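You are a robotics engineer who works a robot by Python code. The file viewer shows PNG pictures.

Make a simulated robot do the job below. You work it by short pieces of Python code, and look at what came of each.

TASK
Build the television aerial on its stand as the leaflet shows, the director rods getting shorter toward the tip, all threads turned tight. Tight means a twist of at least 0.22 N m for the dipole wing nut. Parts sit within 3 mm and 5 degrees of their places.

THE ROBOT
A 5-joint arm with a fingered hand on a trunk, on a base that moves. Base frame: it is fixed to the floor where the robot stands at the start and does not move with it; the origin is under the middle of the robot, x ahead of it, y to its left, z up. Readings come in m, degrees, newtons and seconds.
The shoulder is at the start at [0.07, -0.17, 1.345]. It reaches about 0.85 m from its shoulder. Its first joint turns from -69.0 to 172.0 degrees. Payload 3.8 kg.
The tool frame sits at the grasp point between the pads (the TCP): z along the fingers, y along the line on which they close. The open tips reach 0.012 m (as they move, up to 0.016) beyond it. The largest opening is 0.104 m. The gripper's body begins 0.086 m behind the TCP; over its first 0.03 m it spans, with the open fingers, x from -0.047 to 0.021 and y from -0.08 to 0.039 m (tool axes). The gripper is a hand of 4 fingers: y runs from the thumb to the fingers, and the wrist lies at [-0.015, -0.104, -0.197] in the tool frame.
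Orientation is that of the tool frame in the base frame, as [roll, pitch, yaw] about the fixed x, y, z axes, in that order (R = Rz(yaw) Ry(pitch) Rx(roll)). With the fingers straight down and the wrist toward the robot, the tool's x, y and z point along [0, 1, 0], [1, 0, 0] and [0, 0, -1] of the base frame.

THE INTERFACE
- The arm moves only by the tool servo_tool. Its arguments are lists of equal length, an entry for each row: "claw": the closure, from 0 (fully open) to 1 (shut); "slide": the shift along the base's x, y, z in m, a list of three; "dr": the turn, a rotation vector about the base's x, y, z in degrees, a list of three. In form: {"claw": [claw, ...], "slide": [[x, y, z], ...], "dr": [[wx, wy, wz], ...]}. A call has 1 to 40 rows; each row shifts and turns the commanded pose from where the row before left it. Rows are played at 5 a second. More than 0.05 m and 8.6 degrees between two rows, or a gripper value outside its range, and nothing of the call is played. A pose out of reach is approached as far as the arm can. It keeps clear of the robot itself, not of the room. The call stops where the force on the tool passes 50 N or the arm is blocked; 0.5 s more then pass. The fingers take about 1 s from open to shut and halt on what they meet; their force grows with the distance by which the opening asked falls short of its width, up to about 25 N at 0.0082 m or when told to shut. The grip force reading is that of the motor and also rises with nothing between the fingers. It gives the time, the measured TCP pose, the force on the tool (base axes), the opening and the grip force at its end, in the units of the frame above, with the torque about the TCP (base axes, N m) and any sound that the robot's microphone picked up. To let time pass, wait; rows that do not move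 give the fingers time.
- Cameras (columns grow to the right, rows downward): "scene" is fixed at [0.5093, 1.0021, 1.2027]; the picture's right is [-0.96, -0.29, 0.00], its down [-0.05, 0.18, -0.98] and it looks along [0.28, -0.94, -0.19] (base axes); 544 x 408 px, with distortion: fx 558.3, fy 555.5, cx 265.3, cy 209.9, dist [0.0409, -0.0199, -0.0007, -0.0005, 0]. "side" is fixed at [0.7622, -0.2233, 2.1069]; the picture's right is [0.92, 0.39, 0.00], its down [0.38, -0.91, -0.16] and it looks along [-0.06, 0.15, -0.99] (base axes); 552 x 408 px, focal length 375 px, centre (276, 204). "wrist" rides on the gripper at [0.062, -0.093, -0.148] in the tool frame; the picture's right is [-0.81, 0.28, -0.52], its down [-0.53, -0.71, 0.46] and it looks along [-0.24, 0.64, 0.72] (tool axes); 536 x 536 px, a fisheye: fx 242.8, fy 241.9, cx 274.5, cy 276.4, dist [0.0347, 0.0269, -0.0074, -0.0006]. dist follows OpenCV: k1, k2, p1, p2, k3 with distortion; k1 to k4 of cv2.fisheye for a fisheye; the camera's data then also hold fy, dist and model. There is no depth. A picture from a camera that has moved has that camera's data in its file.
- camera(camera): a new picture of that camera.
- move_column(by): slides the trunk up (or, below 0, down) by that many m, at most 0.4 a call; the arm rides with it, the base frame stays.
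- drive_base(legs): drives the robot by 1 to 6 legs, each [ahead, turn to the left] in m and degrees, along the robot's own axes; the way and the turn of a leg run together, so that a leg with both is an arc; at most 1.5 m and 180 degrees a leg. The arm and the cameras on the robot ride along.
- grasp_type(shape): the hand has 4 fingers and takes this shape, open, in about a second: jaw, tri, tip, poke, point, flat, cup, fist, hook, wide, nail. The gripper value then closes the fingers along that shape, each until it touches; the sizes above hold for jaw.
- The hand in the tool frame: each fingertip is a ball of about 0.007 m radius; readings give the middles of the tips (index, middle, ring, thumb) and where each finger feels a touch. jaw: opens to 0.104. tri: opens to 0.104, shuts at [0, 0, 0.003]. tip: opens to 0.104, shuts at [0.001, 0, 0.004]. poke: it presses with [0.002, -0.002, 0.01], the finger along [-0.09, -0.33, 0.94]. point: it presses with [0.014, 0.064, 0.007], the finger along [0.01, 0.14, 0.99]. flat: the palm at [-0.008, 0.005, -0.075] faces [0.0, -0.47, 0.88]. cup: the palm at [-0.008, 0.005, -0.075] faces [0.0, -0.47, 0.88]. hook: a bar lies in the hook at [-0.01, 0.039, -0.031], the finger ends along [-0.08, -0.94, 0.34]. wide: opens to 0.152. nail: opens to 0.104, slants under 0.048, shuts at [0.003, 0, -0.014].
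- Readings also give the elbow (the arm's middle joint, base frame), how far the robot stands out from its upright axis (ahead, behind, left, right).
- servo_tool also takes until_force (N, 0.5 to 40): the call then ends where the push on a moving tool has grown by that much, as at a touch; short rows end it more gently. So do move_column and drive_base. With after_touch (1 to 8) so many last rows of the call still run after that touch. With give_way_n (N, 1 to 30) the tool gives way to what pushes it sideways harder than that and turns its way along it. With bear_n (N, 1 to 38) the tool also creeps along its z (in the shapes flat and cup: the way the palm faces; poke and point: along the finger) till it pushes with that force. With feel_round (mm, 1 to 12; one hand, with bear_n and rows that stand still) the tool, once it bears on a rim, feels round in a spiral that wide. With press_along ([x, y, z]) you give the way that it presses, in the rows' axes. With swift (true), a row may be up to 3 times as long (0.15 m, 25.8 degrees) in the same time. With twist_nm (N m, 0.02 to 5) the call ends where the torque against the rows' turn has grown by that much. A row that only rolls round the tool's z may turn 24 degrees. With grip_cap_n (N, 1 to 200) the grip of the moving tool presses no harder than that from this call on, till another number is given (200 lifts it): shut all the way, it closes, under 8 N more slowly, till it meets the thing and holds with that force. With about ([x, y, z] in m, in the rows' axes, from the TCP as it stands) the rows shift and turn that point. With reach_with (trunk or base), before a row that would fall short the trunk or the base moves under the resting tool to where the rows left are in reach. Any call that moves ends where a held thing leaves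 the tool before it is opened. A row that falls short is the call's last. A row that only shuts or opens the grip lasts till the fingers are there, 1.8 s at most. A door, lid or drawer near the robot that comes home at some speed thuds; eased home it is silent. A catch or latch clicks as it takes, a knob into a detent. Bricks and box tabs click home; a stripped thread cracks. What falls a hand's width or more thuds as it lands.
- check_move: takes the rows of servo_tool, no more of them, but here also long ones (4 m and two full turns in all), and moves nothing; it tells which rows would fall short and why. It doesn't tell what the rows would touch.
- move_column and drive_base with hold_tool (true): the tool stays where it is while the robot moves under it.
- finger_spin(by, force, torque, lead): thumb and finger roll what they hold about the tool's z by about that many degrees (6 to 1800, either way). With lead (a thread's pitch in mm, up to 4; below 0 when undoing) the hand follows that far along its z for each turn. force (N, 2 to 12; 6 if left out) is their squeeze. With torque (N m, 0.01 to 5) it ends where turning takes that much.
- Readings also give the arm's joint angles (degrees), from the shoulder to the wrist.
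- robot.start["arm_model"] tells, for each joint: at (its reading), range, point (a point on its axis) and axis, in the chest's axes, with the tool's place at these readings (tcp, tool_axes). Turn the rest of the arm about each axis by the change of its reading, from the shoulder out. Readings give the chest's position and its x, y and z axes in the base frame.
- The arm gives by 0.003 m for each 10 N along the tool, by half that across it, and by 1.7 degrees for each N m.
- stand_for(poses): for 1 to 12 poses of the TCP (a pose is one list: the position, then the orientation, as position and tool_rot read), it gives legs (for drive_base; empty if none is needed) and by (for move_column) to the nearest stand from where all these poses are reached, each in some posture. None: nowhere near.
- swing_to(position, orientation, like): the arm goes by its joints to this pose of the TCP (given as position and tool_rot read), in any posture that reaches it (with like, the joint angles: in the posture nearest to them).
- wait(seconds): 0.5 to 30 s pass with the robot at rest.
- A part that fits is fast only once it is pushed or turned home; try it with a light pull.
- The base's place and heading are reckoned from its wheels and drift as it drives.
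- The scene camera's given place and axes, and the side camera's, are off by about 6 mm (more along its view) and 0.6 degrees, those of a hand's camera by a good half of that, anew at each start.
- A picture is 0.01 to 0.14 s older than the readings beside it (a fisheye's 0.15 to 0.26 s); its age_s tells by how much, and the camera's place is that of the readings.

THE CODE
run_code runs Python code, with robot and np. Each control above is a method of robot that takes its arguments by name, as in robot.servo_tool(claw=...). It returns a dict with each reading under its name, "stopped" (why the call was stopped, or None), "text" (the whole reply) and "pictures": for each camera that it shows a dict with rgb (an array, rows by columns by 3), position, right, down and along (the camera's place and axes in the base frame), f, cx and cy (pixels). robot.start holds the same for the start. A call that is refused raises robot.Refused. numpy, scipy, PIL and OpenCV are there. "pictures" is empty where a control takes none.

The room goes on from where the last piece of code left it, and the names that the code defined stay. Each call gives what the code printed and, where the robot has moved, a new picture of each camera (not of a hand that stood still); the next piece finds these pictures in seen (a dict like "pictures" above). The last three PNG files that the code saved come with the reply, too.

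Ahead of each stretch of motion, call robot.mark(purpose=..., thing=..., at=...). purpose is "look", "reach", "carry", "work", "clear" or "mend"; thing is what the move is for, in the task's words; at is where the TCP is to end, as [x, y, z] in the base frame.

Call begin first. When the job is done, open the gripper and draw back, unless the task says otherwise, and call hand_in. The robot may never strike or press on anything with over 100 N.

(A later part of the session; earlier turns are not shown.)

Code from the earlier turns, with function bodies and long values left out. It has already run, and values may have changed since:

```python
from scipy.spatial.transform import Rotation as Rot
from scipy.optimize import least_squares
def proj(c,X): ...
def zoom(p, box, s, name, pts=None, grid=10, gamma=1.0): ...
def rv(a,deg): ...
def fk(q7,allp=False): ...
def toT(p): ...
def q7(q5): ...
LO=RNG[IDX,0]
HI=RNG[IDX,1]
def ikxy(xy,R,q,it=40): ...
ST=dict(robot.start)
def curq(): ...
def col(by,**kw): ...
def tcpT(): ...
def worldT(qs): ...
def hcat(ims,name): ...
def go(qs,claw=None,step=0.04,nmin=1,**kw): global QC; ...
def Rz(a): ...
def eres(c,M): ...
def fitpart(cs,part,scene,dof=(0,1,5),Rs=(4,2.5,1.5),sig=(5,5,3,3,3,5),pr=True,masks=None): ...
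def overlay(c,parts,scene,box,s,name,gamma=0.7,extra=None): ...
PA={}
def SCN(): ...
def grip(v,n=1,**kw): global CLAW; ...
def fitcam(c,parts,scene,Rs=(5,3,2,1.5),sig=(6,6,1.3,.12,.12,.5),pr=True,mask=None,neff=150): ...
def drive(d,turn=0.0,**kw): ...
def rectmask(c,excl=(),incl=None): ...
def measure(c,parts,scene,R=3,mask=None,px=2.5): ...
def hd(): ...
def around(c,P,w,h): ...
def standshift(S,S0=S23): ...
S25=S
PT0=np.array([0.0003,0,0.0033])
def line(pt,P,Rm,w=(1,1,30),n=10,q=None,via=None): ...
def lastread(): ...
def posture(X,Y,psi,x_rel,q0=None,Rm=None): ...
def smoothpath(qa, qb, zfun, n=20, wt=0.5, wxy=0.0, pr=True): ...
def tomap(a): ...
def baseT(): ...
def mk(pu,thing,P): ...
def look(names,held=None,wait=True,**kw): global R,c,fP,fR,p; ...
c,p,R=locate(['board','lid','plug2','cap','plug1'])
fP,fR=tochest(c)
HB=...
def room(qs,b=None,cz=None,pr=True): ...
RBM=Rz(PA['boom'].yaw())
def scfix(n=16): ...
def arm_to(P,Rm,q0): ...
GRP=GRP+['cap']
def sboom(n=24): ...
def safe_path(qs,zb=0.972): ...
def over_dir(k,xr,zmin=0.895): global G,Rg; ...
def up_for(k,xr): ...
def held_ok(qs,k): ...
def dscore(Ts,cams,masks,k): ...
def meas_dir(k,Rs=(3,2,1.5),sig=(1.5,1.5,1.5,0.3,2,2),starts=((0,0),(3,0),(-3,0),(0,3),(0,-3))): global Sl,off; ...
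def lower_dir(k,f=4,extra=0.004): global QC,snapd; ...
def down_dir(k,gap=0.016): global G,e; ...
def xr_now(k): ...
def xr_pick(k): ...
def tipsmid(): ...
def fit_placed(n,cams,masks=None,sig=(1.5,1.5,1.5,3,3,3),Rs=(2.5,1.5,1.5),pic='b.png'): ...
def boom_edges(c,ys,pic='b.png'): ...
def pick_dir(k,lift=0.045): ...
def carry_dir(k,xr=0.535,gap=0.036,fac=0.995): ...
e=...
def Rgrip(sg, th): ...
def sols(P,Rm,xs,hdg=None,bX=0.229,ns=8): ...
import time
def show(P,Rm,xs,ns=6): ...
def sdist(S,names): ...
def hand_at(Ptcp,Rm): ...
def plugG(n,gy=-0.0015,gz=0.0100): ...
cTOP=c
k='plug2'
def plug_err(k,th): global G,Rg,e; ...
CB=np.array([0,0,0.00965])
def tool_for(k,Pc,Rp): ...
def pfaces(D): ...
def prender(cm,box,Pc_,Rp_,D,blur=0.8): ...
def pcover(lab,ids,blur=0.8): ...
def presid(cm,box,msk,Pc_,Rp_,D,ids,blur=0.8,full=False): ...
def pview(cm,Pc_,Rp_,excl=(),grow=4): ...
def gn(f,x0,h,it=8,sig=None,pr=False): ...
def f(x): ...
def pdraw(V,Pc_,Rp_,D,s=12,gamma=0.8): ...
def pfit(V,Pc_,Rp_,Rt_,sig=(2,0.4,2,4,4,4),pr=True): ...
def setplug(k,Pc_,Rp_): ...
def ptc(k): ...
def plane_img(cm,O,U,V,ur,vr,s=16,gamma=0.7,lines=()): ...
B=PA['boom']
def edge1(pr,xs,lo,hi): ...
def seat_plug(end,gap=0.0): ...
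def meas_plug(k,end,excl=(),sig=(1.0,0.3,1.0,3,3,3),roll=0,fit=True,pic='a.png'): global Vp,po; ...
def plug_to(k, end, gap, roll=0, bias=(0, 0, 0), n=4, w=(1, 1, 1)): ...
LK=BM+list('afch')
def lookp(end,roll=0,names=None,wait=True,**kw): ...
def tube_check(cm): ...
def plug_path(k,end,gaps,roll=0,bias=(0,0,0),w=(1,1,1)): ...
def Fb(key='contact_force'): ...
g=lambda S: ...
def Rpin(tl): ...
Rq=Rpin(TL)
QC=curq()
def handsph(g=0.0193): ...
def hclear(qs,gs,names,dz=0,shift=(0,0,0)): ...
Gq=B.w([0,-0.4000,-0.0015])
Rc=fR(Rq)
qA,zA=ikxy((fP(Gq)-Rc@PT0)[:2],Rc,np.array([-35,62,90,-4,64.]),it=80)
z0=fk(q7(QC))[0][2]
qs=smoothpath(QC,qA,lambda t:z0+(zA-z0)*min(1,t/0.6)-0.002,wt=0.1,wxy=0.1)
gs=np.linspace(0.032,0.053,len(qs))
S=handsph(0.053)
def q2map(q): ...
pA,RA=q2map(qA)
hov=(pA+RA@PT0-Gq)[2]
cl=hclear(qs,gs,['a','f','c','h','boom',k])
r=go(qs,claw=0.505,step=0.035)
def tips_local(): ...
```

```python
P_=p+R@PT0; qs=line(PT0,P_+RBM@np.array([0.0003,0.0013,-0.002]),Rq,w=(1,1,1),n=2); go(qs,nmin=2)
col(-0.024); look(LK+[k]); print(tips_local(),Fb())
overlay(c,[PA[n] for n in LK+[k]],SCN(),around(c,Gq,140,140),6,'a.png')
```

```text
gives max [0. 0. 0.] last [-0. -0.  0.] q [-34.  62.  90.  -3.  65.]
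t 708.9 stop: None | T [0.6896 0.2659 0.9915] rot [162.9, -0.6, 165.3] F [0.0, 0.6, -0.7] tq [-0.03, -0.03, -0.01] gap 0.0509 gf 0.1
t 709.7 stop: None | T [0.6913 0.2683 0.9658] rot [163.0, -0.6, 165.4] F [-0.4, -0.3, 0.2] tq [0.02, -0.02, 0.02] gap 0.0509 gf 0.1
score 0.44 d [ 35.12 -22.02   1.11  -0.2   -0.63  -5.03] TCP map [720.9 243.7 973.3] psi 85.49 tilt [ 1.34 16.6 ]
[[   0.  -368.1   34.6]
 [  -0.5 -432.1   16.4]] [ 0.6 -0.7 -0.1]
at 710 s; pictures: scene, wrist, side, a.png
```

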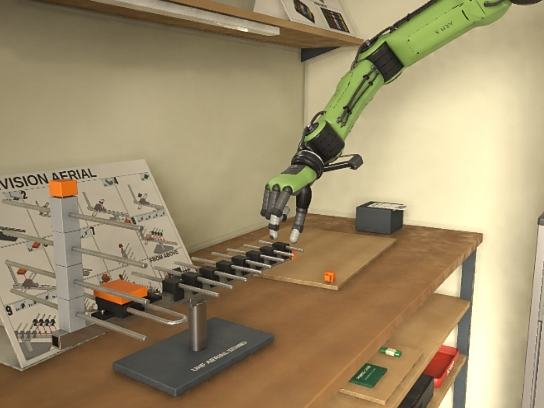

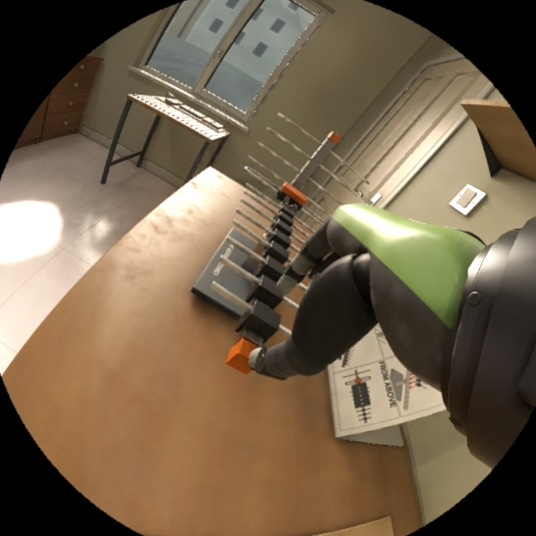

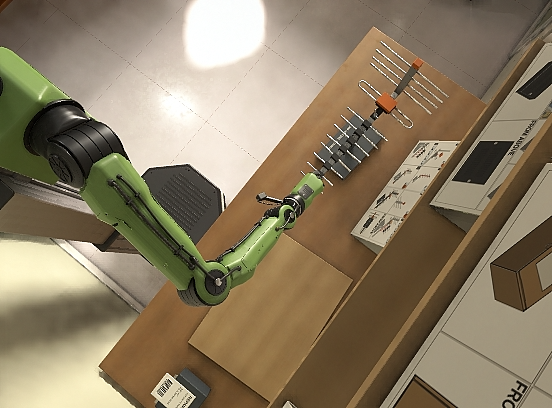

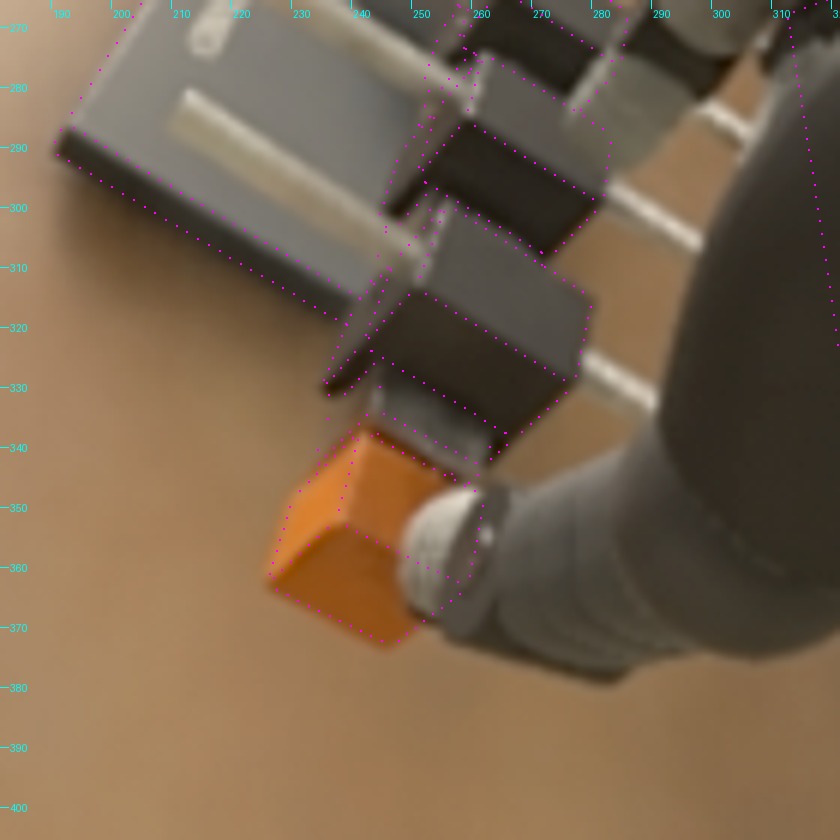

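```python
z0=tcpT()[2]; r=col(-0.025,until_force=2.5); print('down',(z0-tcpT()[2])*1000,r['stopped']); QC=curq(); lastread()
assert (z0-tcpT()[2])>0.021
mk('work','boom end plug',Gq)
for cap in (8,11,14,18,25):
    r=grip(0.80,1,grip_cap_n=cap); tt=np.array(ST['fingertips']); print('cap',cap,'tips apart %.1f'%(np.linalg.norm(tt[0]-tt[3])*1000),'F',Fb(),[l for l in r['text'].split('\n') if 'heard' in l])
    if 'heard: snap' in r['text']: break
look(LK,wait=False); print(tips_local()); standshift(scfix(8),S25)
Sl=sboom(); hcat([overlay(c,[PA[n] for n in LK+[k]],SCN(),around(c,Gq,100,100),8,None),overlay(Sl,[PA[k],B],SCN(),around(Sl,PA[k].w([0,0.006,0.012]),44,44),18,None)],'a.png')
```

```text
t 712.3 stop: None | T [0.6903 0.2662 0.9428] rot [162.9, -0.5, 165.3] F [-0.3, 0.3, -0.5] tq [-0.01, 0.0, 0.01] gap 0.0509 gf 0.0
down 24.700000000000056 None
F [-0.4  0.2 -0.5] tips [[0.0, 0.0327, 0.004], [-0.0079, -0.0028, -0.0473], [-0.0252, -0.0067, -0.0547], [0.0004, -0.0338, 0.0031]] touch None gap 0.0509 gf 0.0 []
t 717.9 stop: None | T [0.6912 0.2661 0.9429] rot [163.1, -0.5, 165.2] F [0.4, -0.6, -2.3] tq [-0.09, 0.02, 0.05] gap 0.0429 gf 8.3
tips [[0.0002, 0.0275, 0.0044], [-0.0076, -0.0024, -0.0592], [-0.0248, -0.0047, -0.0657], [0.0004, -0.0297, 0.0031]] touch [[-0.0006, 0.0234, 0.0028], None, None, [0.0005, -0.0253, 0.0036]]
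cap 8 tips apart 57.2 F [ 0.5 -0.5 -2.3] []
t 718.6 stop: None | T [0.6911 0.2666 0.9431] rot [163.1, -0.5, 165.2] F [0.3, 0.2, -0.6] tq [-0.1, 0.04, -0.02] gap 0.0413 gf 11.0
tips [[-0.0007, 0.0278, 0.004], [-0.0076, -0.0024, -0.0592], [-0.0248, -0.0047, -0.0657], [-0.0013, -0.0302, 0.0032]] touch [[-0.0001, 0.0231, 0.0028], None, None, [-0.001, -0.0243, 0.0051]]
cap 11 tips apart 58.0 F [ 0.2  0.3 -0.6] []
t 719.0 stop: None | T [0.6911 0.2673 0.9417] rot [163.1, -0.5, 165.2] F [0.4, 0.7, -0.9] tq [-0.13, 0.01, -0.01] gap 0.0407 gf 14.1
tips [[0.0, 0.026, 0.0045], [-0.0076, -0.0024, -0.0592], [-0.0248, -0.0047, -0.0657], [-0.0011, -0.0278, 0.003]] touch [[-0.0001, 0.0229, 0.0018], None, None, [-0.0006, -0.0234, 0.0041]]
cap 14 tips apart 53.8 F [ 0.2  0.8 -0.9] []
t 719.5 stop: None | T [0.6907 0.2675 0.9418] rot [163.1, -0.5, 165.2] F [1.5, 1.5, -1.2] tq [-0.14, 0.01, 0.01] gap 0.0394 gf 18.1
tips [[-0.0006, 0.0261, 0.0044], [-0.0076, -0.0024, -0.0592], [-0.0248, -0.0047, -0.0657], [-0.0009, -0.0265, 0.0017]] touch [[-0.0001, 0.022, 0.0034], None, None, [-0.0004, -0.0227, 0.0041]]
cap 18 tips apart 52.7 F [ 1.1  1.8 -1.2] ['heard: snap']
score 0.48 d [ 35.2  -21.1    1.03  -0.29  -0.42  -4.84] TCP map [720.9 243.4 949.1] psi 85.40 tilt [ 1.26 16.41]
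[[   0.6 -374.6    7.9]
 [   0.8 -425.8   -4.4]]
shift px (post top, stand plate, boom tip, box) [[-0.05, -0.01], [-0.1, 0.05], [0.58, 0.09], [-0.36, -0.29]]
at 724 s; pictures: scene, wrist, side, a.png
```

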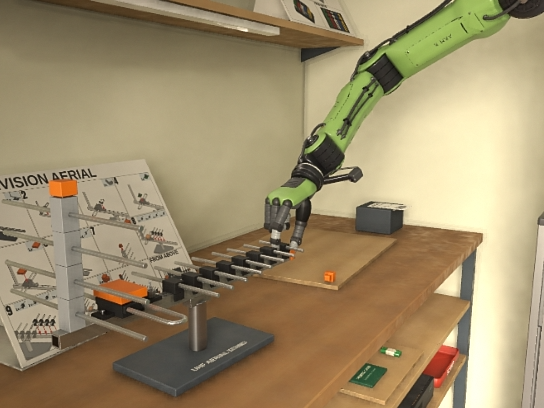

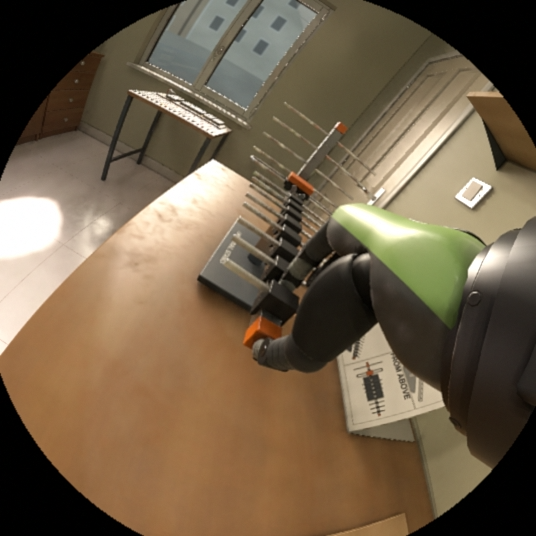

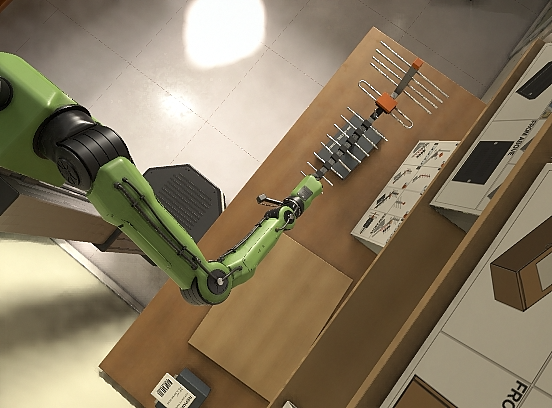

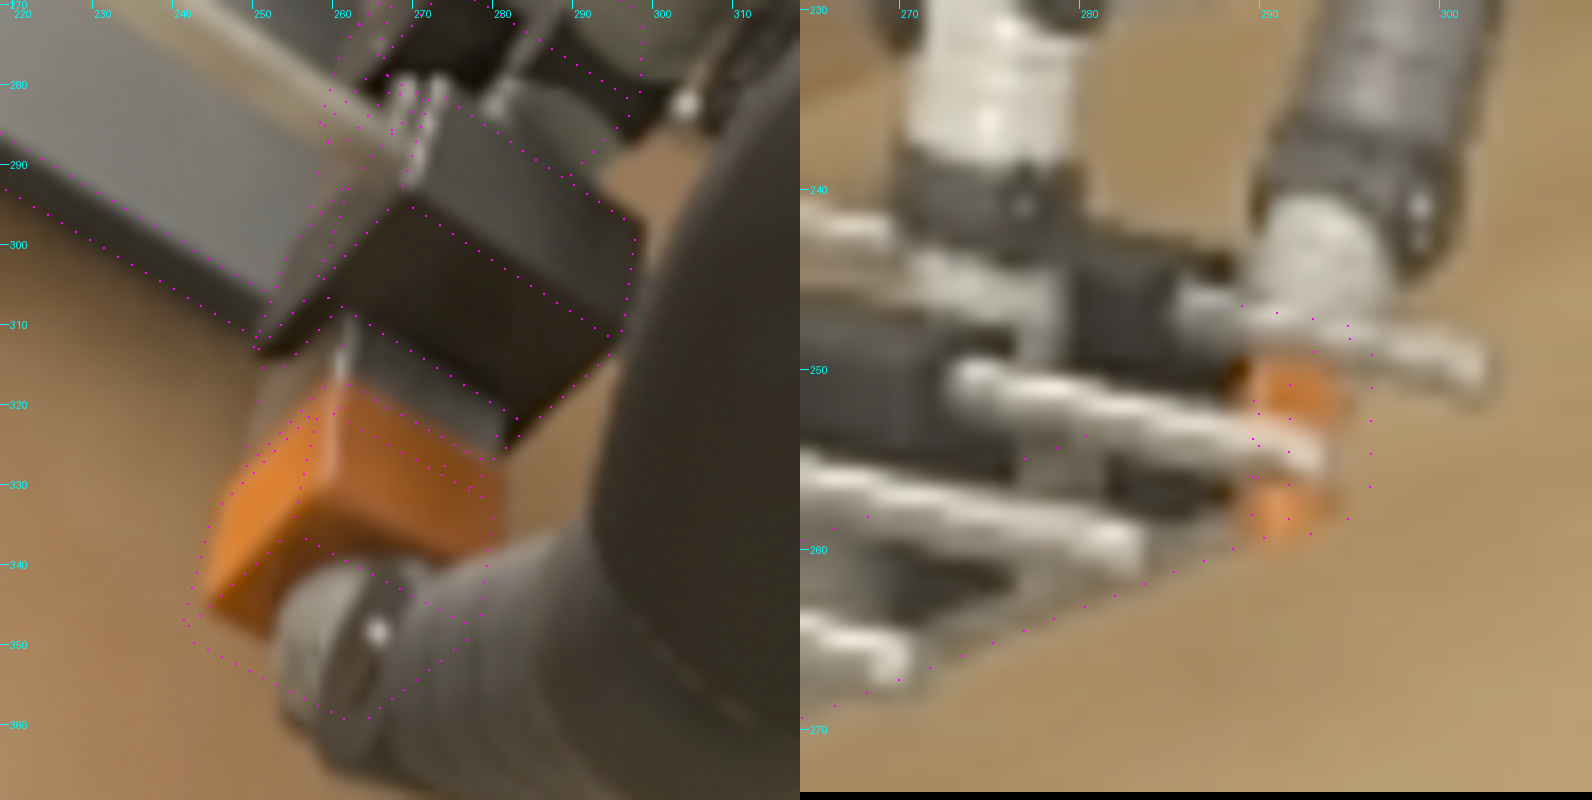

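```python
def Rside(phi,yaw,rho):
    # fingers along +x of the boom, index toward the tip; pitched up by phi, yawed, rolled (index higher)
    R0=np.c_[[0,0,1.],[0,-1.,0],[1.,0,0]]
    return RBM@Rz(yaw)@rv([0,1,0],-phi+1e-9)@rv([1,0,0],-rho+1e-9)@R0
Gr=B.w([0,0.060,0.0])
t0=time.time()
for phi,yaw,rho in ((12,0,13),(12,-15,13),(0,-15,13),(-10,-15,13),(-25,0,13)):
    Rm=Rside(phi,yaw,rho); print(phi,yaw,rho,'y',np.round(Rm[:,1],2),'z',np.round(Rm[:,2],2))
    for bX in (0.229,0.12):
      for x_,q_,z_,b_ in sols(Gr,Rm,np.arange(-0.5,0.31,0.1),ns=5,bX=bX):
        if 0.6<b_[2]<1.55: print('     bX',bX,'x %.2f'%x_,np.round(q_).astype(int),'cz %.3f'%b_[2],'bY %.2f'%b_[1])
print(time.time()-t0)
```

```text
12 0 13 y [-0.12 -0.97  0.22] z [ 0.98 -0.08  0.21]
12 -15 13 y [-0.37 -0.9   0.22] z [ 0.92 -0.33  0.21]
     bX 0.229 x -0.40 [137 123 113 -61  47] cz 0.760 bY 1.10
     bX 0.12 x -0.50 [126 133  75 -29  60] cz 0.802 bY 1.20
     bX 0.12 x -0.40 [150 105  96 -39  25] cz 0.785 bY 1.10
     bX 0.12 x -0.30 [ -64   41   63 -101 -111] cz 1.270 bY 1.00
     bX 0.12 x -0.20 [ -57   45   71 -114 -117] cz 1.283 bY 0.90
0 -15 13 y [-0.32 -0.92  0.22] z [ 0.94 -0.33 -0.  ]
     bX 0.229 x -0.40 [ 93 145  92 -82  78] cz 0.607 bY 1.10
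     bX 0.12 x -0.50 [ 78 146  45 -47  86] cz 0.606 bY 1.20
     bX 0.12 x -0.40 [167  95 101 -45   1] cz 0.863 bY 1.10
     bX 0.12 x -0.30 [ -63   40   64  -94 -117] cz 1.318 bY 1.00
     bX 0.12 x -0.20 [ -56   43   71 -106 -123] cz 1.333 bY 0.90
-10 -15 13 y [-0.29 -0.93  0.22] z [ 0.93 -0.33 -0.17]
     bX 0.229 x -0.40 [159 118 119 -69  18] cz 0.935 bY 1.10
     bX 0.12 x -0.50 [ 83 145  51 -57  78] cz 0.656 bY 1.20
     bX 0.12 x -0.30 [ -61   39   62  -85 -124] cz 1.364 bY 1.00
     bX 0.12 x -0.20 [ -53   41   68  -98 -130] cz 1.381 bY 0.90
     bX 0.12 x -0.10 [ -45   45   75 -110 -136] cz 1.373 bY 0.80
-25 0 13 y [ 0.02 -0.98  0.2 ] z [ 0.9  -0.07 -0.42]
     bX 0.12 x -0.40 [157 122  98 -68  11] cz 1.027 bY 1.10
     bX 0.12 x -0.10 [ -59   48   88  -97 -138] cz 1.390 bY 0.80
     bX 0.12 x -0.00 [ -47   50   91 -107 -148] cz 1.382 bY 0.70
20.49766969680786
at 724 s; pictures: none, as the robot has not moved
```

```python
Pc,Rp=seat_plug('rear')
def ik_at(P,Rm,b,hdg,q0):
    xy=(Rz(-hdg)@(P-np.r_[b,0]))[:2]; q_,z_=ikxy(xy,Rz(-hdg)@Rm,np.array(q0,float),it=80)
    if q_ is None: return 'none'
    q_=(q_+180)%360-180; ok=((q_>LO+2)&(q_<HI-3)).all()
    return '%s %s cz %.3f'%('ok' if ok else '--',np.round(q_).astype(int),P[2]-z_-0.005)
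for hdg in (95,97,99):
  for bY in (0.80,0.88,0.95,1.02):
    b_=np.array([0.229-(bY+0.29)*np.tan(np.radians(hdg-90)),bY]); print('hd',hdg,np.round(b_,3))
    for th in (24,30): print('      ins',th,ik_at(Pc,Rp@rv([0,1,0],90)@Rgrip(1,th),b_,hdg,[-52,40,80,-80,-25]))
    for a_ in ((12,-5,13),(12,-15,13)): print('      sq',a_,ik_at(Gr,Rside(*a_),b_,hdg,[-60,42,65,-104,-112]))
```

```text
hd 95 [0.134 0.8  ]
      ins 24 ok [-57  44  80 -65 -28] cz 1.454
      ins 30 ok [-44  38  64 -61 -34] cz 1.501
      sq (12, -5, 13) -- [ -62   48   86 -125 -115] cz 1.257
      sq (12, -15, 13) -- [ -50   44   73 -124 -121] cz 1.291
hd 95 [0.127 0.88 ]
      ins 24 -- [-76  50  88 -59 -13] cz 1.396
      ins 30 ok [-56  39  67 -55 -26] cz 1.474
      sq (12, -5, 13) -- [ -68   45   82 -115 -109] cz 1.253
      sq (12, -15, 13) -- [ -54   41   66 -113 -117] cz 1.298
hd 95 [0.121 0.95 ]
      ins 24 none
      ins 30 -- [-72  43  74 -50 -15] cz 1.415
      sq (12, -5, 13) -- [ -75   42   77 -106 -104] cz 1.235
      sq (12, -15, 13) ok [ -58   38   59 -104 -113] cz 1.291
hd 95 [0.114 1.02 ]
      ins 24 none
      ins 30 none
      sq (12, -5, 13) -- [-82  40  73 -97 -99] cz 1.201
      sq (12, -15, 13) ok [ -62   36   52  -93 -110] cz 1.271
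hd 97 [0.095 0.8  ]
      ins 24 ok [-49  41  63 -54 -33] cz 1.481
      ins 30 ok [-35  37  44 -49 -38] cz 1.522
      sq (12, -5, 13) -- [ -59   48   75 -116 -117] cz 1.268
      sq (12, -15, 13) -- [ -46   45   61 -115 -124] cz 1.298
hd 97 [0.085 0.88 ]
      ins 24 -- [-65  44  69 -48 -21] cz 1.433
      ins 30 ok [-44  37  43 -41 -33] cz 1.501
      sq (12, -5, 13) -- [ -65   44   69 -106 -111] cz 1.262
      sq (12, -15, 13) ok [ -50   41   53 -104 -119] cz 1.300
hd 97 [0.077 0.95 ]
      ins 24 none
      ins 30 ok [-56  38  46 -35 -26] cz 1.460
      sq (12, -5, 13) -- [ -70   42   64  -97 -107] cz 1.242
      sq (12, -15, 13) ok [ -53   39   45  -93 -116] cz 1.288
hd 97 [0.068 1.02 ]
      ins 24 none
      ins 30 none
      sq (12, -5, 13) -- [ -76   39   58  -87 -102] cz 1.206
      sq (12, -15, 13) ok [ -56   37   35  -82 -113] cz 1.262
hd 99 [0.056 0.8  ]
      ins 24 ok [-39  39  41 -41 -38] cz 1.500
      ins 30 ok [-21  37  14 -31 -45] cz 1.521
      sq (12, -5, 13) ok [ -56   47   63 -107 -119] cz 1.272
      sq (12, -15, 13) ok [ -43   45   49 -106 -126] cz 1.295
hd 99 [0.044 0.88 ]
      ins 24 ok [-52  40  44 -34 -30] cz 1.463
      ins 30 -- [-20  38  -6 -12 -46] cz 1.484
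      sq (12, -5, 13) ok [ -61   44   56  -97 -114] cz 1.262
      sq (12, -15, 13) ok [ -46   42   38  -94 -122] cz 1.290
hd 99 [0.033 0.95 ]
      ins 24 none
      ins 30 none
      sq (12, -5, 13) -- [ -65   42   50  -87 -110] cz 1.238
      sq (12, -15, 13) ok [ -48   40   28  -81 -120] cz 1.269
hd 99 [0.022 1.02 ]
      ins 24 none
      ins 30 none
      sq (12, -5, 13) -- [ -70   39   42  -75 -106] cz 1.197
      sq (12, -15, 13) ok [ -50   39   14  -67 -118] cz 1.227
at 724 s; pictures: none, as the robot has not moved
```

```python
Ps,Rs_=seat_plug('tip',0.0); PA[k].R=Rs_.copy(); PA[k].t=Ps-Rs_@CB; GRP=GRP+[k]
mk('clear','boom end plug',p+[0,0,0.035])
grip(0.535,1,grip_cap_n=8); col(0.035)
look(LK); cT=c; Sl=sboom()
Vp=pview(c,PA[k].w(CB),PA[k].R)
hcat([overlay(c,[PA[k],B],SCN(),around(c,PA[k].w(CB),80,80),10,None),overlay(Sl,[PA[k],B],SCN(),around(Sl,PA[k].w([0,0.006,0.012]),40,40),20,None)],'a.png')
cam=tomap(toT([0.5093,1.0021,1.2027])); print('scene cam in map',cam,Sl['position'])
u,v=proj(cTOP,Sl['position'])[0]; fl=np.array([[x_,y_,0] for x_ in (-0.25,0.05,0.38) for y_ in (0.3,0.6,0.9,1.2)])
zoom(cTOP,(0,0,300,300),3,'b.png',pts=np.vstack([proj(cTOP,Sl['position']),proj(cTOP,fl)]),gamma=0.7)
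```

```text
t 725.2 stop: None | T [0.6906 0.2675 0.9418] rot [163.1, -0.6, 165.2] F [-0.5, -0.6, 0.2] tq [-0.01, 0.04, 0.0] gap 0.0482 gf 0.0
tips [[-0.0004, 0.0312, 0.0041], [-0.0084, -0.0042, -0.0499], [-0.0247, -0.0072, -0.0581], [-0.0011, -0.0321, 0.0028]] touch None
t 726.3 stop: None | T [0.6901 0.2671 0.9769] rot [163.1, -0.7, 165.3] F [0.1, 0.0, -0.3] tq [0.02, -0.02, 0.02] gap 0.0483 gf 0.1
score 0.45 d [ 34.97 -21.88  -0.31  -0.23  -0.66  -5.05] TCP map [720.1 243.6 983.3] psi 85.43 tilt [ 1.45 16.78]
scene cam in map [0.3304 1.1118 1.2087] [0.2268 1.0967 1.211 ]
at 727 s; pictures: scene, wrist, side, a.png, b.png
```

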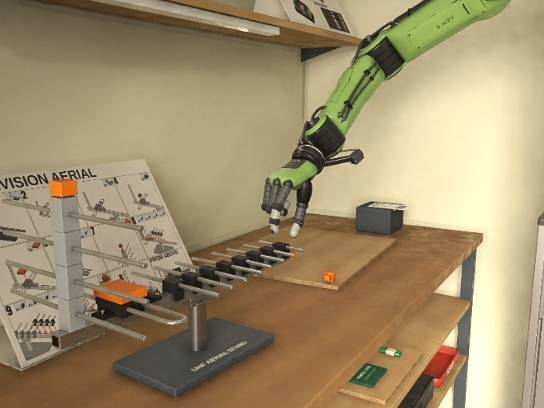

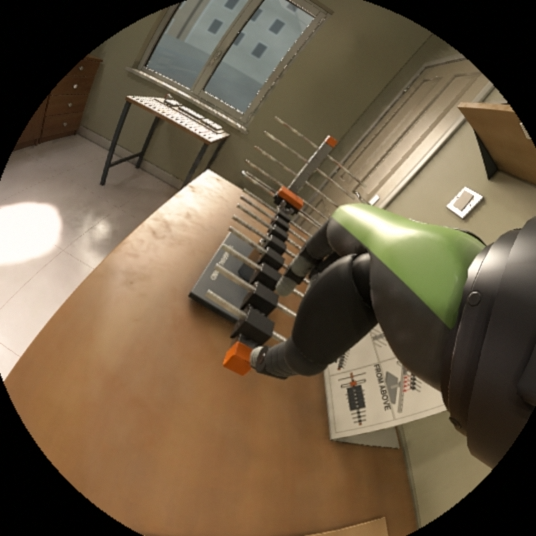

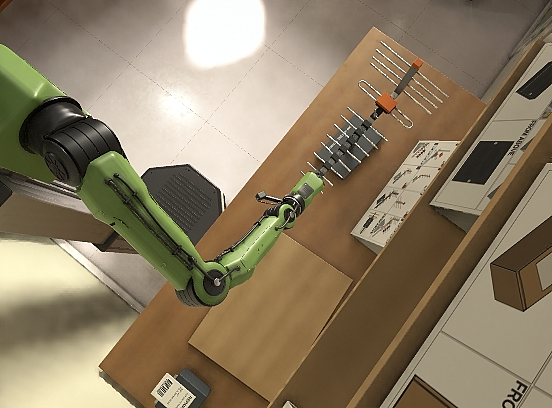

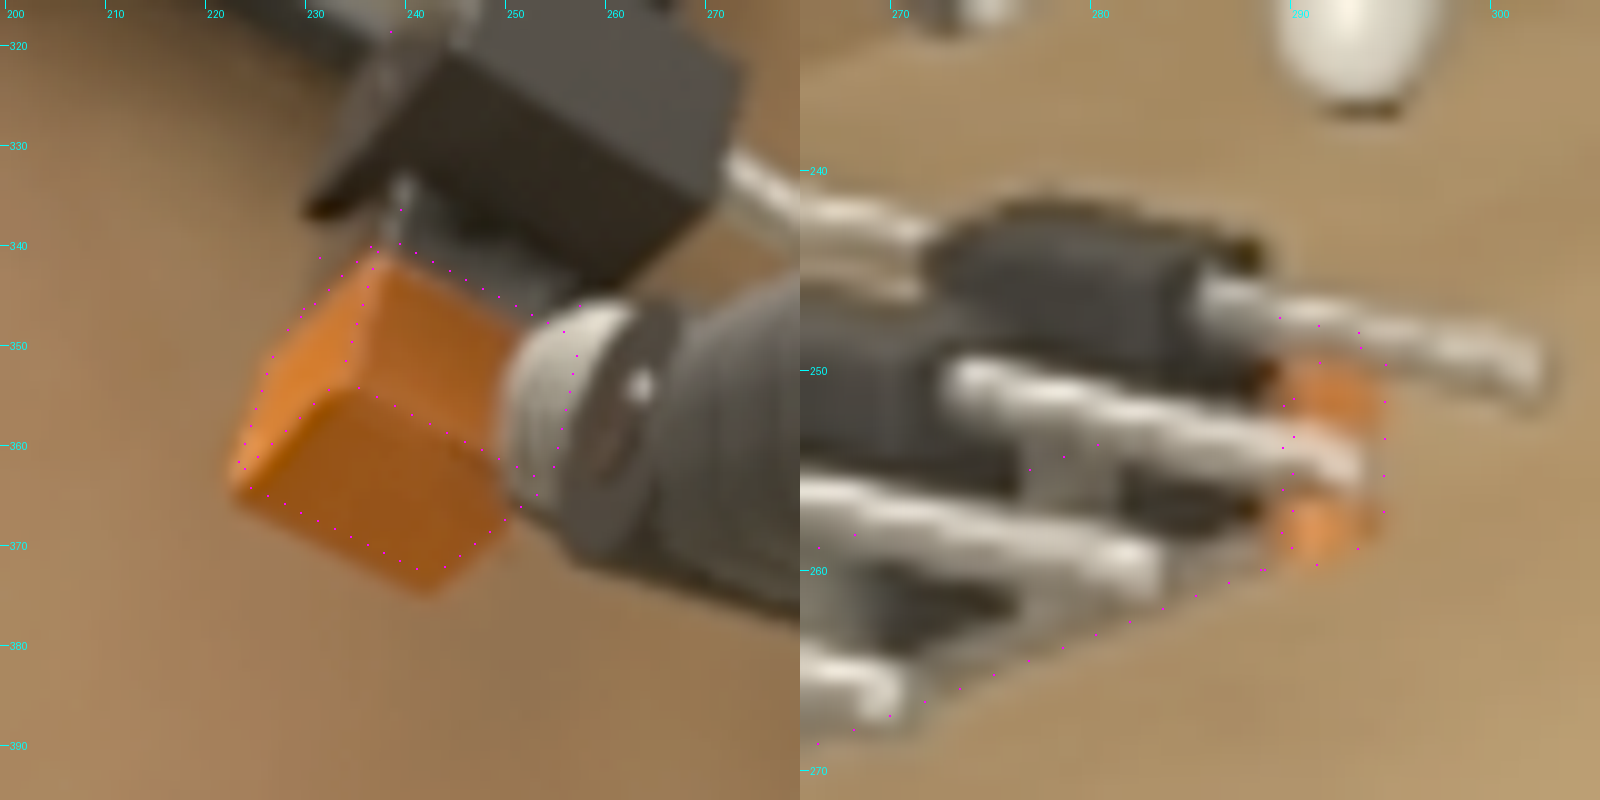

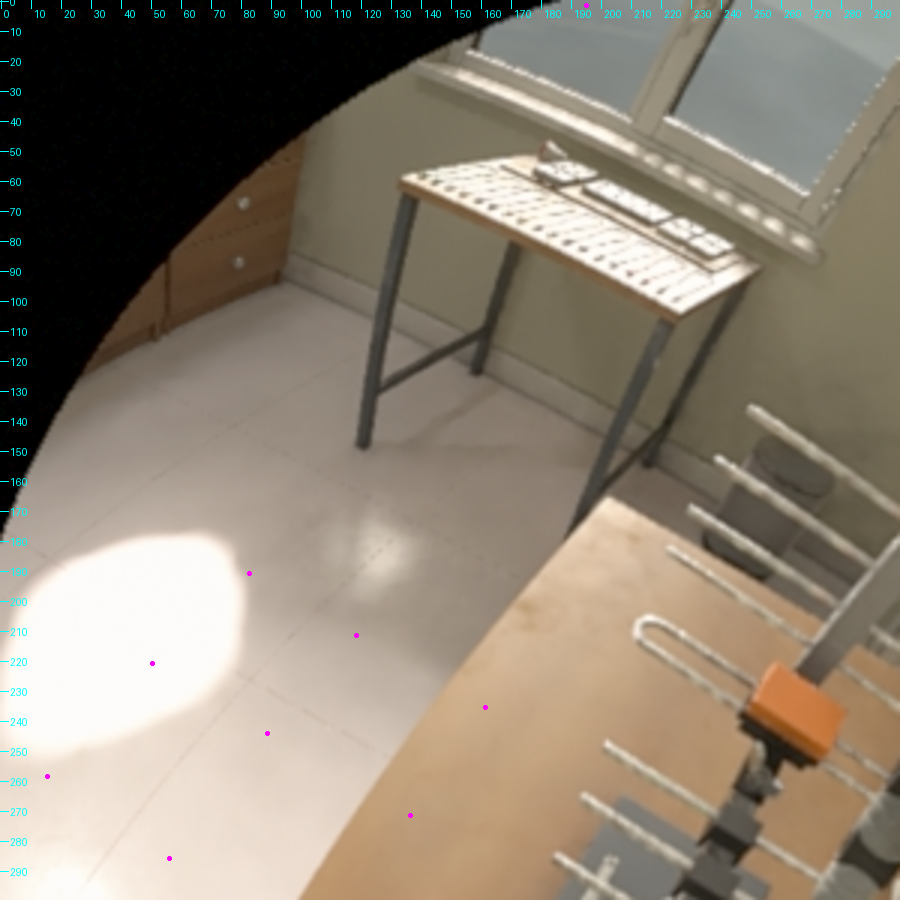

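```python
Vp=pview(c,PA[k].w(CB),PA[k].R,excl=[[(248,372),(247,352),(256,343),(300,335),(300,385)],[(228,330),(240,338),(262,349),(262,320)]])
Pf,Rf=pfit(Vp,PA[k].w(CB),PA[k].R,RBM,sig=(0.5,3,0.5,3,3,3))
k='plug1'; TH1=22
G=plugG(k,gy=-0.0005,gz=0.0098); Rg=PA[k].R@Rgrip(1,TH1); Tg=G-Rg@PT0; q0=[-34,53,109,-65,129]
q_,z_,d_,xy=posture(Tg[0],Tg[1],0,0.335,q0=q0,Rm=Rg); print(np.round(q_,1),z_,d_,baseT()[1]+d_); assert baseT()[1]+d_>-0.30
mk('reach','boom end plug',G)
drive(d_*0.99)
qp,z_,xy=arm_to(Tg,Rg,q0); print(np.round(qp,1),xy,z_)
z0=fk(q7(QC))[0][2]; qs=smoothpath(QC,qp,lambda t:z0+(z_-z0)*t-0.004,wt=0.1,wxy=0.1); m=room(qs)
Wq=np.array([tomap(w) for w in worldT(qs)]); print(np.round(Wq[::4],3).tolist()); assert m['shelf']>0.04 and m['wall']>0.05 and Wq[:,2].min()>0.95 and Wq[:,1].max()<0.14
r=go(qs,claw=0.715,step=0.035); assert r['stopped'] is None
col(-(tomap(tcpT())[2]-Tg[2]-0.036))
look(['board',k,'boom','plug2','a','f','leaf'],sig=(6,6,1.3,.3,.3,.5)); fitpart([c],PA[k],SCN(),sig=(3,3,1,1,1,4),Rs=(3,2,1.5))
def plug_err(k,th):
    global G,Rg,e
    G=plugG(k,gy=-0.0005,gz=0.0098); Rg=PA[k].R@Rgrip(1,th); e=PA[k].R.T@(p+R@PT0-G)
    print('err in plug axes',np.round(e*1000,1),'rot',np.round(Rot.from_matrix(PA[k].R.T@R@Rg.T@PA[k].R).as_rotvec(degrees=True),1),'tipsmid',np.round(tipsmid()*1000,1),'z off %.1f'%((p[2]-tcpT()[2])*1000))
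plug_err(k,TH1); overlay(c,[PA[k],PA['board']],SCN(),around(c,PA[k].w([0,0.0,0.015]),110,110),8,'a.png')
```

```text
pfit [-0.16 -1.87 -0.02 -4.94  0.94 -0.6 ] sd [0.14 0.27 0.34 0.72 0.38 0.37] cost 174
[-32.1  52.4 107.6 -64.6 126.9] -0.48718206252129104 -0.13082001073714455 -0.2781376381889841
t 728.7 stop: None | T [0.6988 0.1403 0.9767] rot [162.8, -0.5, 165.4] F [-0.1, -0.5, -0.1] tq [0.02, 0.02, 0.0] gap 0.0483 gf 0.1
base T [ 0.2428 -0.2895  1.4525] heading 94.73
[-33.5  53.4 108.7 -64.9 128.5] [ 0.3302 -0.4898] -0.484441001941212
z [-0.475 -0.477 -0.478 -0.479 -0.48  -0.481 -0.481 -0.482 -0.482 -0.482
 -0.483 -0.483 -0.484 -0.484 -0.484 -0.484 -0.485 -0.485 -0.485 -0.485
 -0.484]
x [0.39 0.39 0.39 0.38 0.38 0.38 0.37 0.37 0.37 0.36 0.36 0.36 0.36 0.35
 0.35 0.35 0.34 0.34 0.34 0.33 0.33]
y [-0.49 -0.49 -0.49 -0.49 -0.49 -0.49 -0.49 -0.49 -0.49 -0.49 -0.49 -0.49
 -0.49 -0.49 -0.49 -0.49 -0.49 -0.49 -0.49 -0.49 -0.49]
lean [17. 16. 15. 14. 13. 13. 12. 12. 12. 12. 12. 13. 13. 14. 15. 16. 17. 18.
 19. 21. 22.]
room {'shelf': 0.167, 'leaf': 0.251, 'wall': 0.271, 'back': 0.385}
[[0.72, 0.116, 0.983], [0.72, 0.105, 0.978], [0.72, 0.093, 0.976], [0.72, 0.08, 0.975], [0.72, 0.067, 0.974], [0.718, 0.055, 0.974]]
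centred by [ 0.3  1.1 -0.4]
t 731.8 stop: None | T [0.7029 0.0795 0.967 ] rot [179.9, -21.9, 83.3] F [0.1, 0.7, 0.3] tq [-0.01, 0.01, 0.0] gap 0.0285 gf 0.1
t 733.4 stop: None | T [0.7013 0.079  0.8802] rot [180.0, -21.9, 83.4] F [-0.1, -0.2, -0.4] tq [0.0, -0.01, 0.02] gap 0.0285 gf 0.1
score 0.60 d [ 18.31 -22.57  -2.88  -0.1   -0.5   -4.89] TCP map [719.8  59.1 883.8] psi 3.66 tilt [-0.98 21.67]
fit [-0.57 -0.73 -0.55] plug1 t=[717.8  57.  835.8] rpy=[0.   0.   3.38] n 52 / 65 med 0.19 in 0.81
err in plug axes [ 2.1  4.  35.2] rot [-0.3 -0.4  0.3] tipsmid [ 0.2 -0.1  3.4] z off 3.9
at 734 s; pictures: scene, wrist, side, a.png
```

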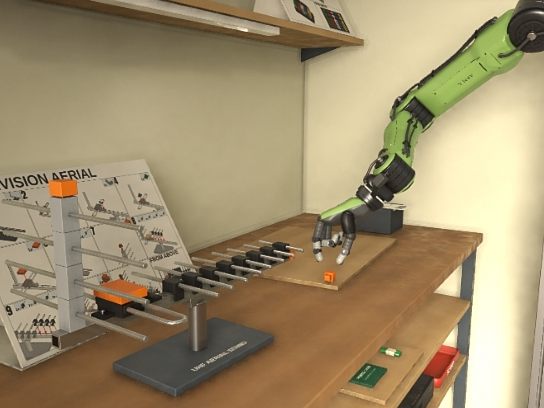

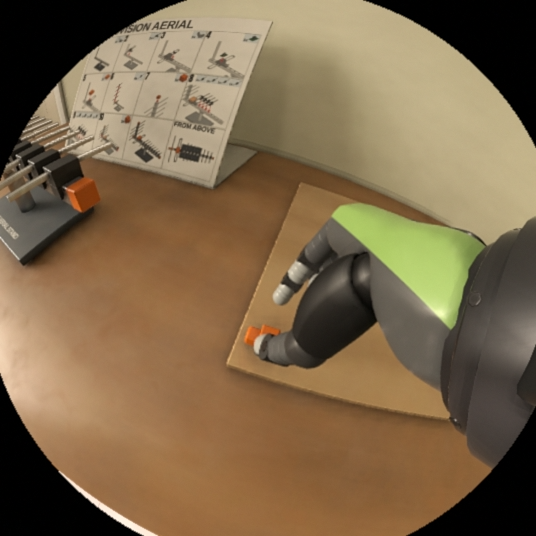

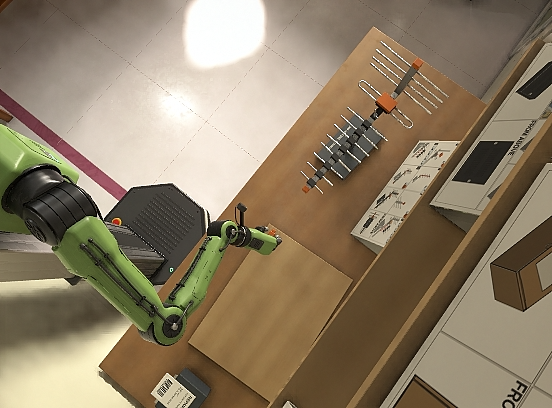

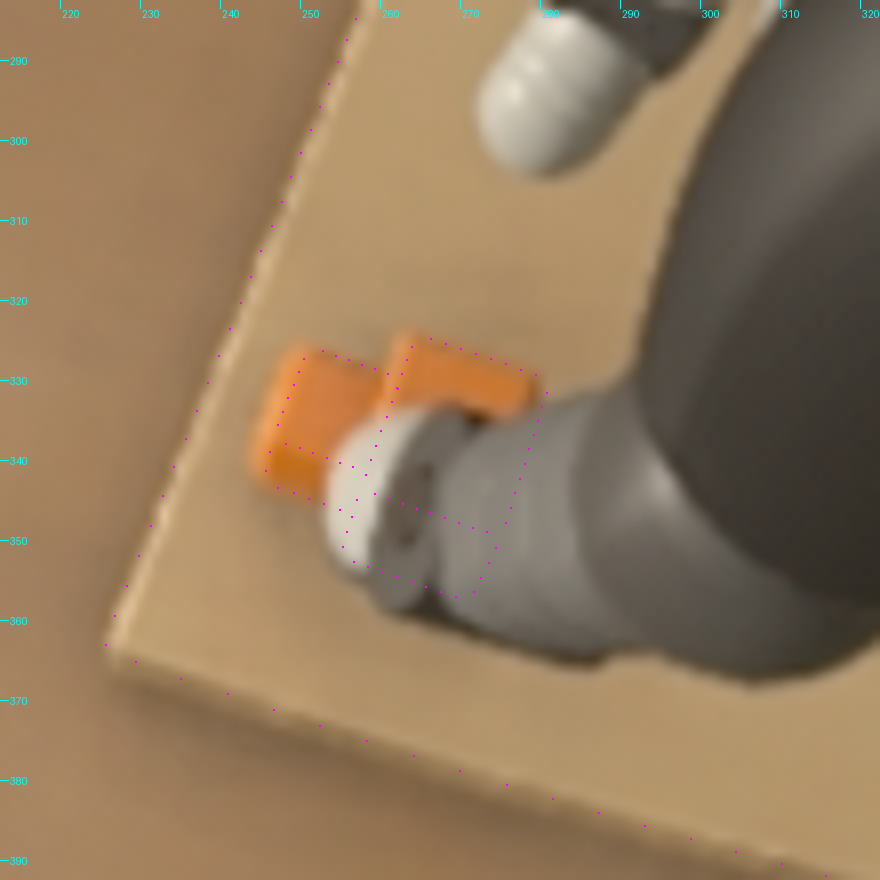

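```python
cS=c; P2_=PA['plug2']; Sl=sboom(32)
c2=fitcam(c,[PA[n] for n in ('boom','a','f','c','stand','leaf')],SCN(),Rs=(3,2,1.5),sig=(4,4,2,.4,.4,.5))
hcat([overlay(c2,[P2_,B,PA['a']],SCN(),around(c2,P2_.w(CB+[0,0.01,0]),76,76),12,None),overlay(Sl,[P2_,B],SCN(),around(Sl,P2_.w([0,0.006,0.012]),30,30),30,None)],'a.png')
zoom(c2,around(c2,P2_.w(CB+[0,0.01,0]),76,76),12,'b.png',gamma=0.7)
```

```text
cam d [-2.23 -3.92  0.49  0.22  0.05 -0.03] n 436 / 463 med 0.36 in 0.68
at 734 s; pictures: a.png, b.png
```

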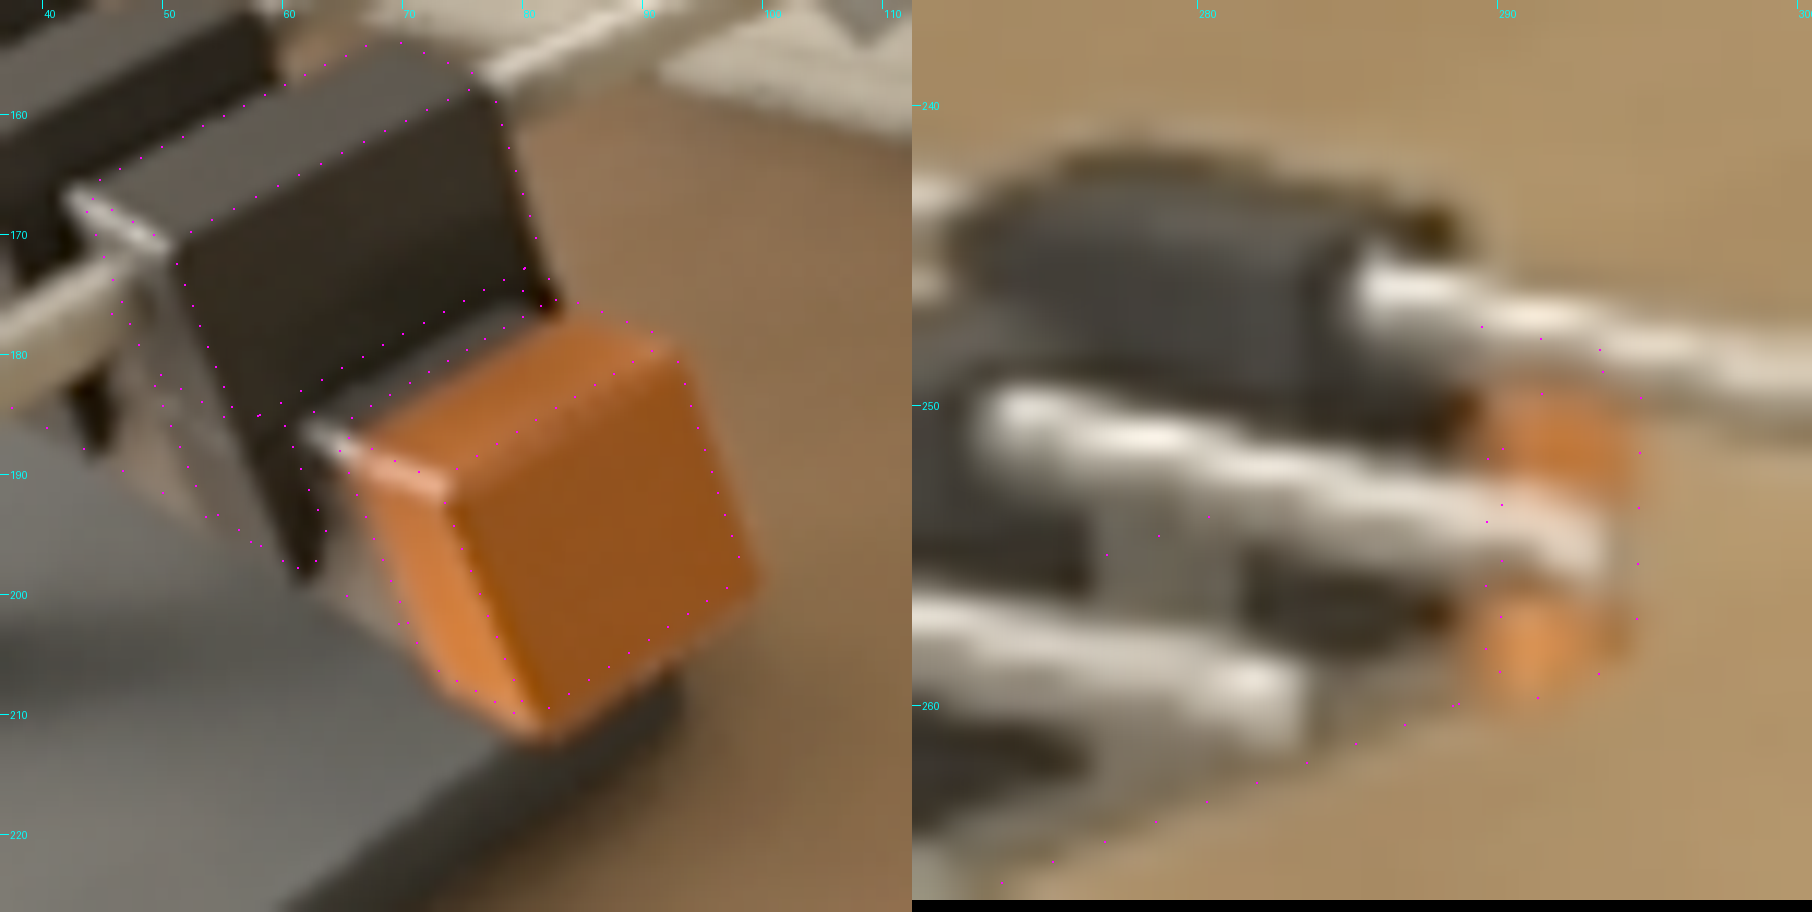

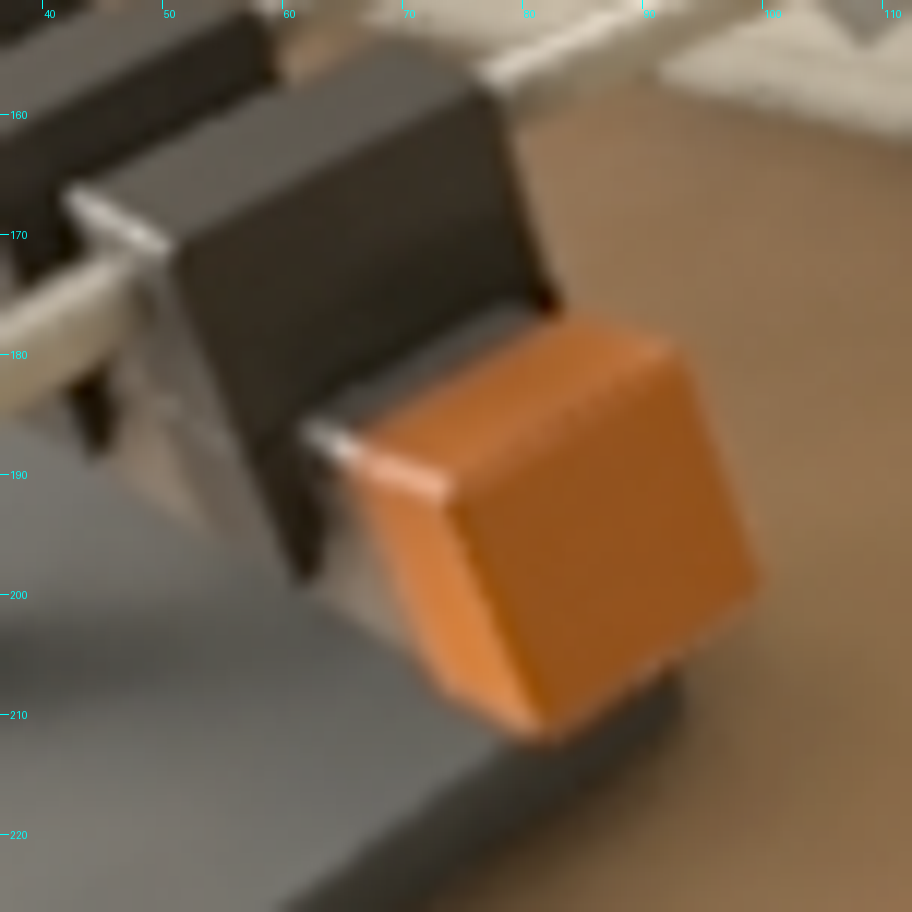

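```python
import copy
def edgefit(n,cams,masks,x0=np.zeros(6),sig=(1,3,1,4,4,4)):
    P_=PA[n]; t0,R0=P_.t.copy(),P_.R.copy(); C0=P_.w(CB); bx=P_.boxes; P_.boxes=bx[:1]; x=np.array(x0,float)+1e-6
    def setx(x): P_.R=R0@Rot.from_rotvec(x[3:],degrees=True).as_matrix(); P_.t=C0+R0@x[:3]*1e-3-P_.R@CB
    for R_ in (3,2,1.5,1.5):
        setx(x); Ms=[measure(cm,[P_],SCN(),R_,m_,px=1.0) for cm,m_ in zip(cams,masks)]
        def f(x): setx(x); return np.concatenate([eres(cm,M)/(R_/5) for cm,M in zip(cams,Ms)]+[x/np.array(sig)])
        x=least_squares(f,x,loss='cauchy',f_scale=1.2).x
    setx(x); print('fit',np.round(x,2),[(len(eres(cm,M)),round(float(np.median(np.abs(eres(cm,M)))),2)) for cm,M in zip(cams,Ms)])
    ims=[overlay(cm,[P_],SCN(),around(cm,C0,56,56),12,None) for cm in cams]
    P_.t,P_.R,P_.boxes=t0,R0,bx; return ims
mT=rectmask(cT,excl=[[(248,372),(247,352),(256,343),(300,335),(300,385)]])
edgefit('plug2',[c2],[None]); edgefit('plug2',[cT],[mT]); hcat(edgefit('plug2',[c2,cT],[None,mT]),'a.png')
pfit(pview(c2,P2_.w(CB),P2_.R,grow=2),P2_.w(CB),P2_.R,RBM,sig=(1,3,1,4,4,4));
```

```text
fit [-2.26 -6.12  1.56 -0.96 -2.19  0.37] [(158, 0.18)]
fit [-0.47 -2.48  0.99 -4.79  1.35 -0.11] [(117, 0.11)]
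fit [-0.12 -1.45 -0.53 -4.6   1.94 -0.32] [(141, 0.32), (117, 0.21)]
pfit [-0.24 -1.94 -0.24 -2.29  0.55 -0.52] sd [0.11 0.23 0.13 0.39 0.29 0.33] cost 429
at 734 s; pictures: a.png
```

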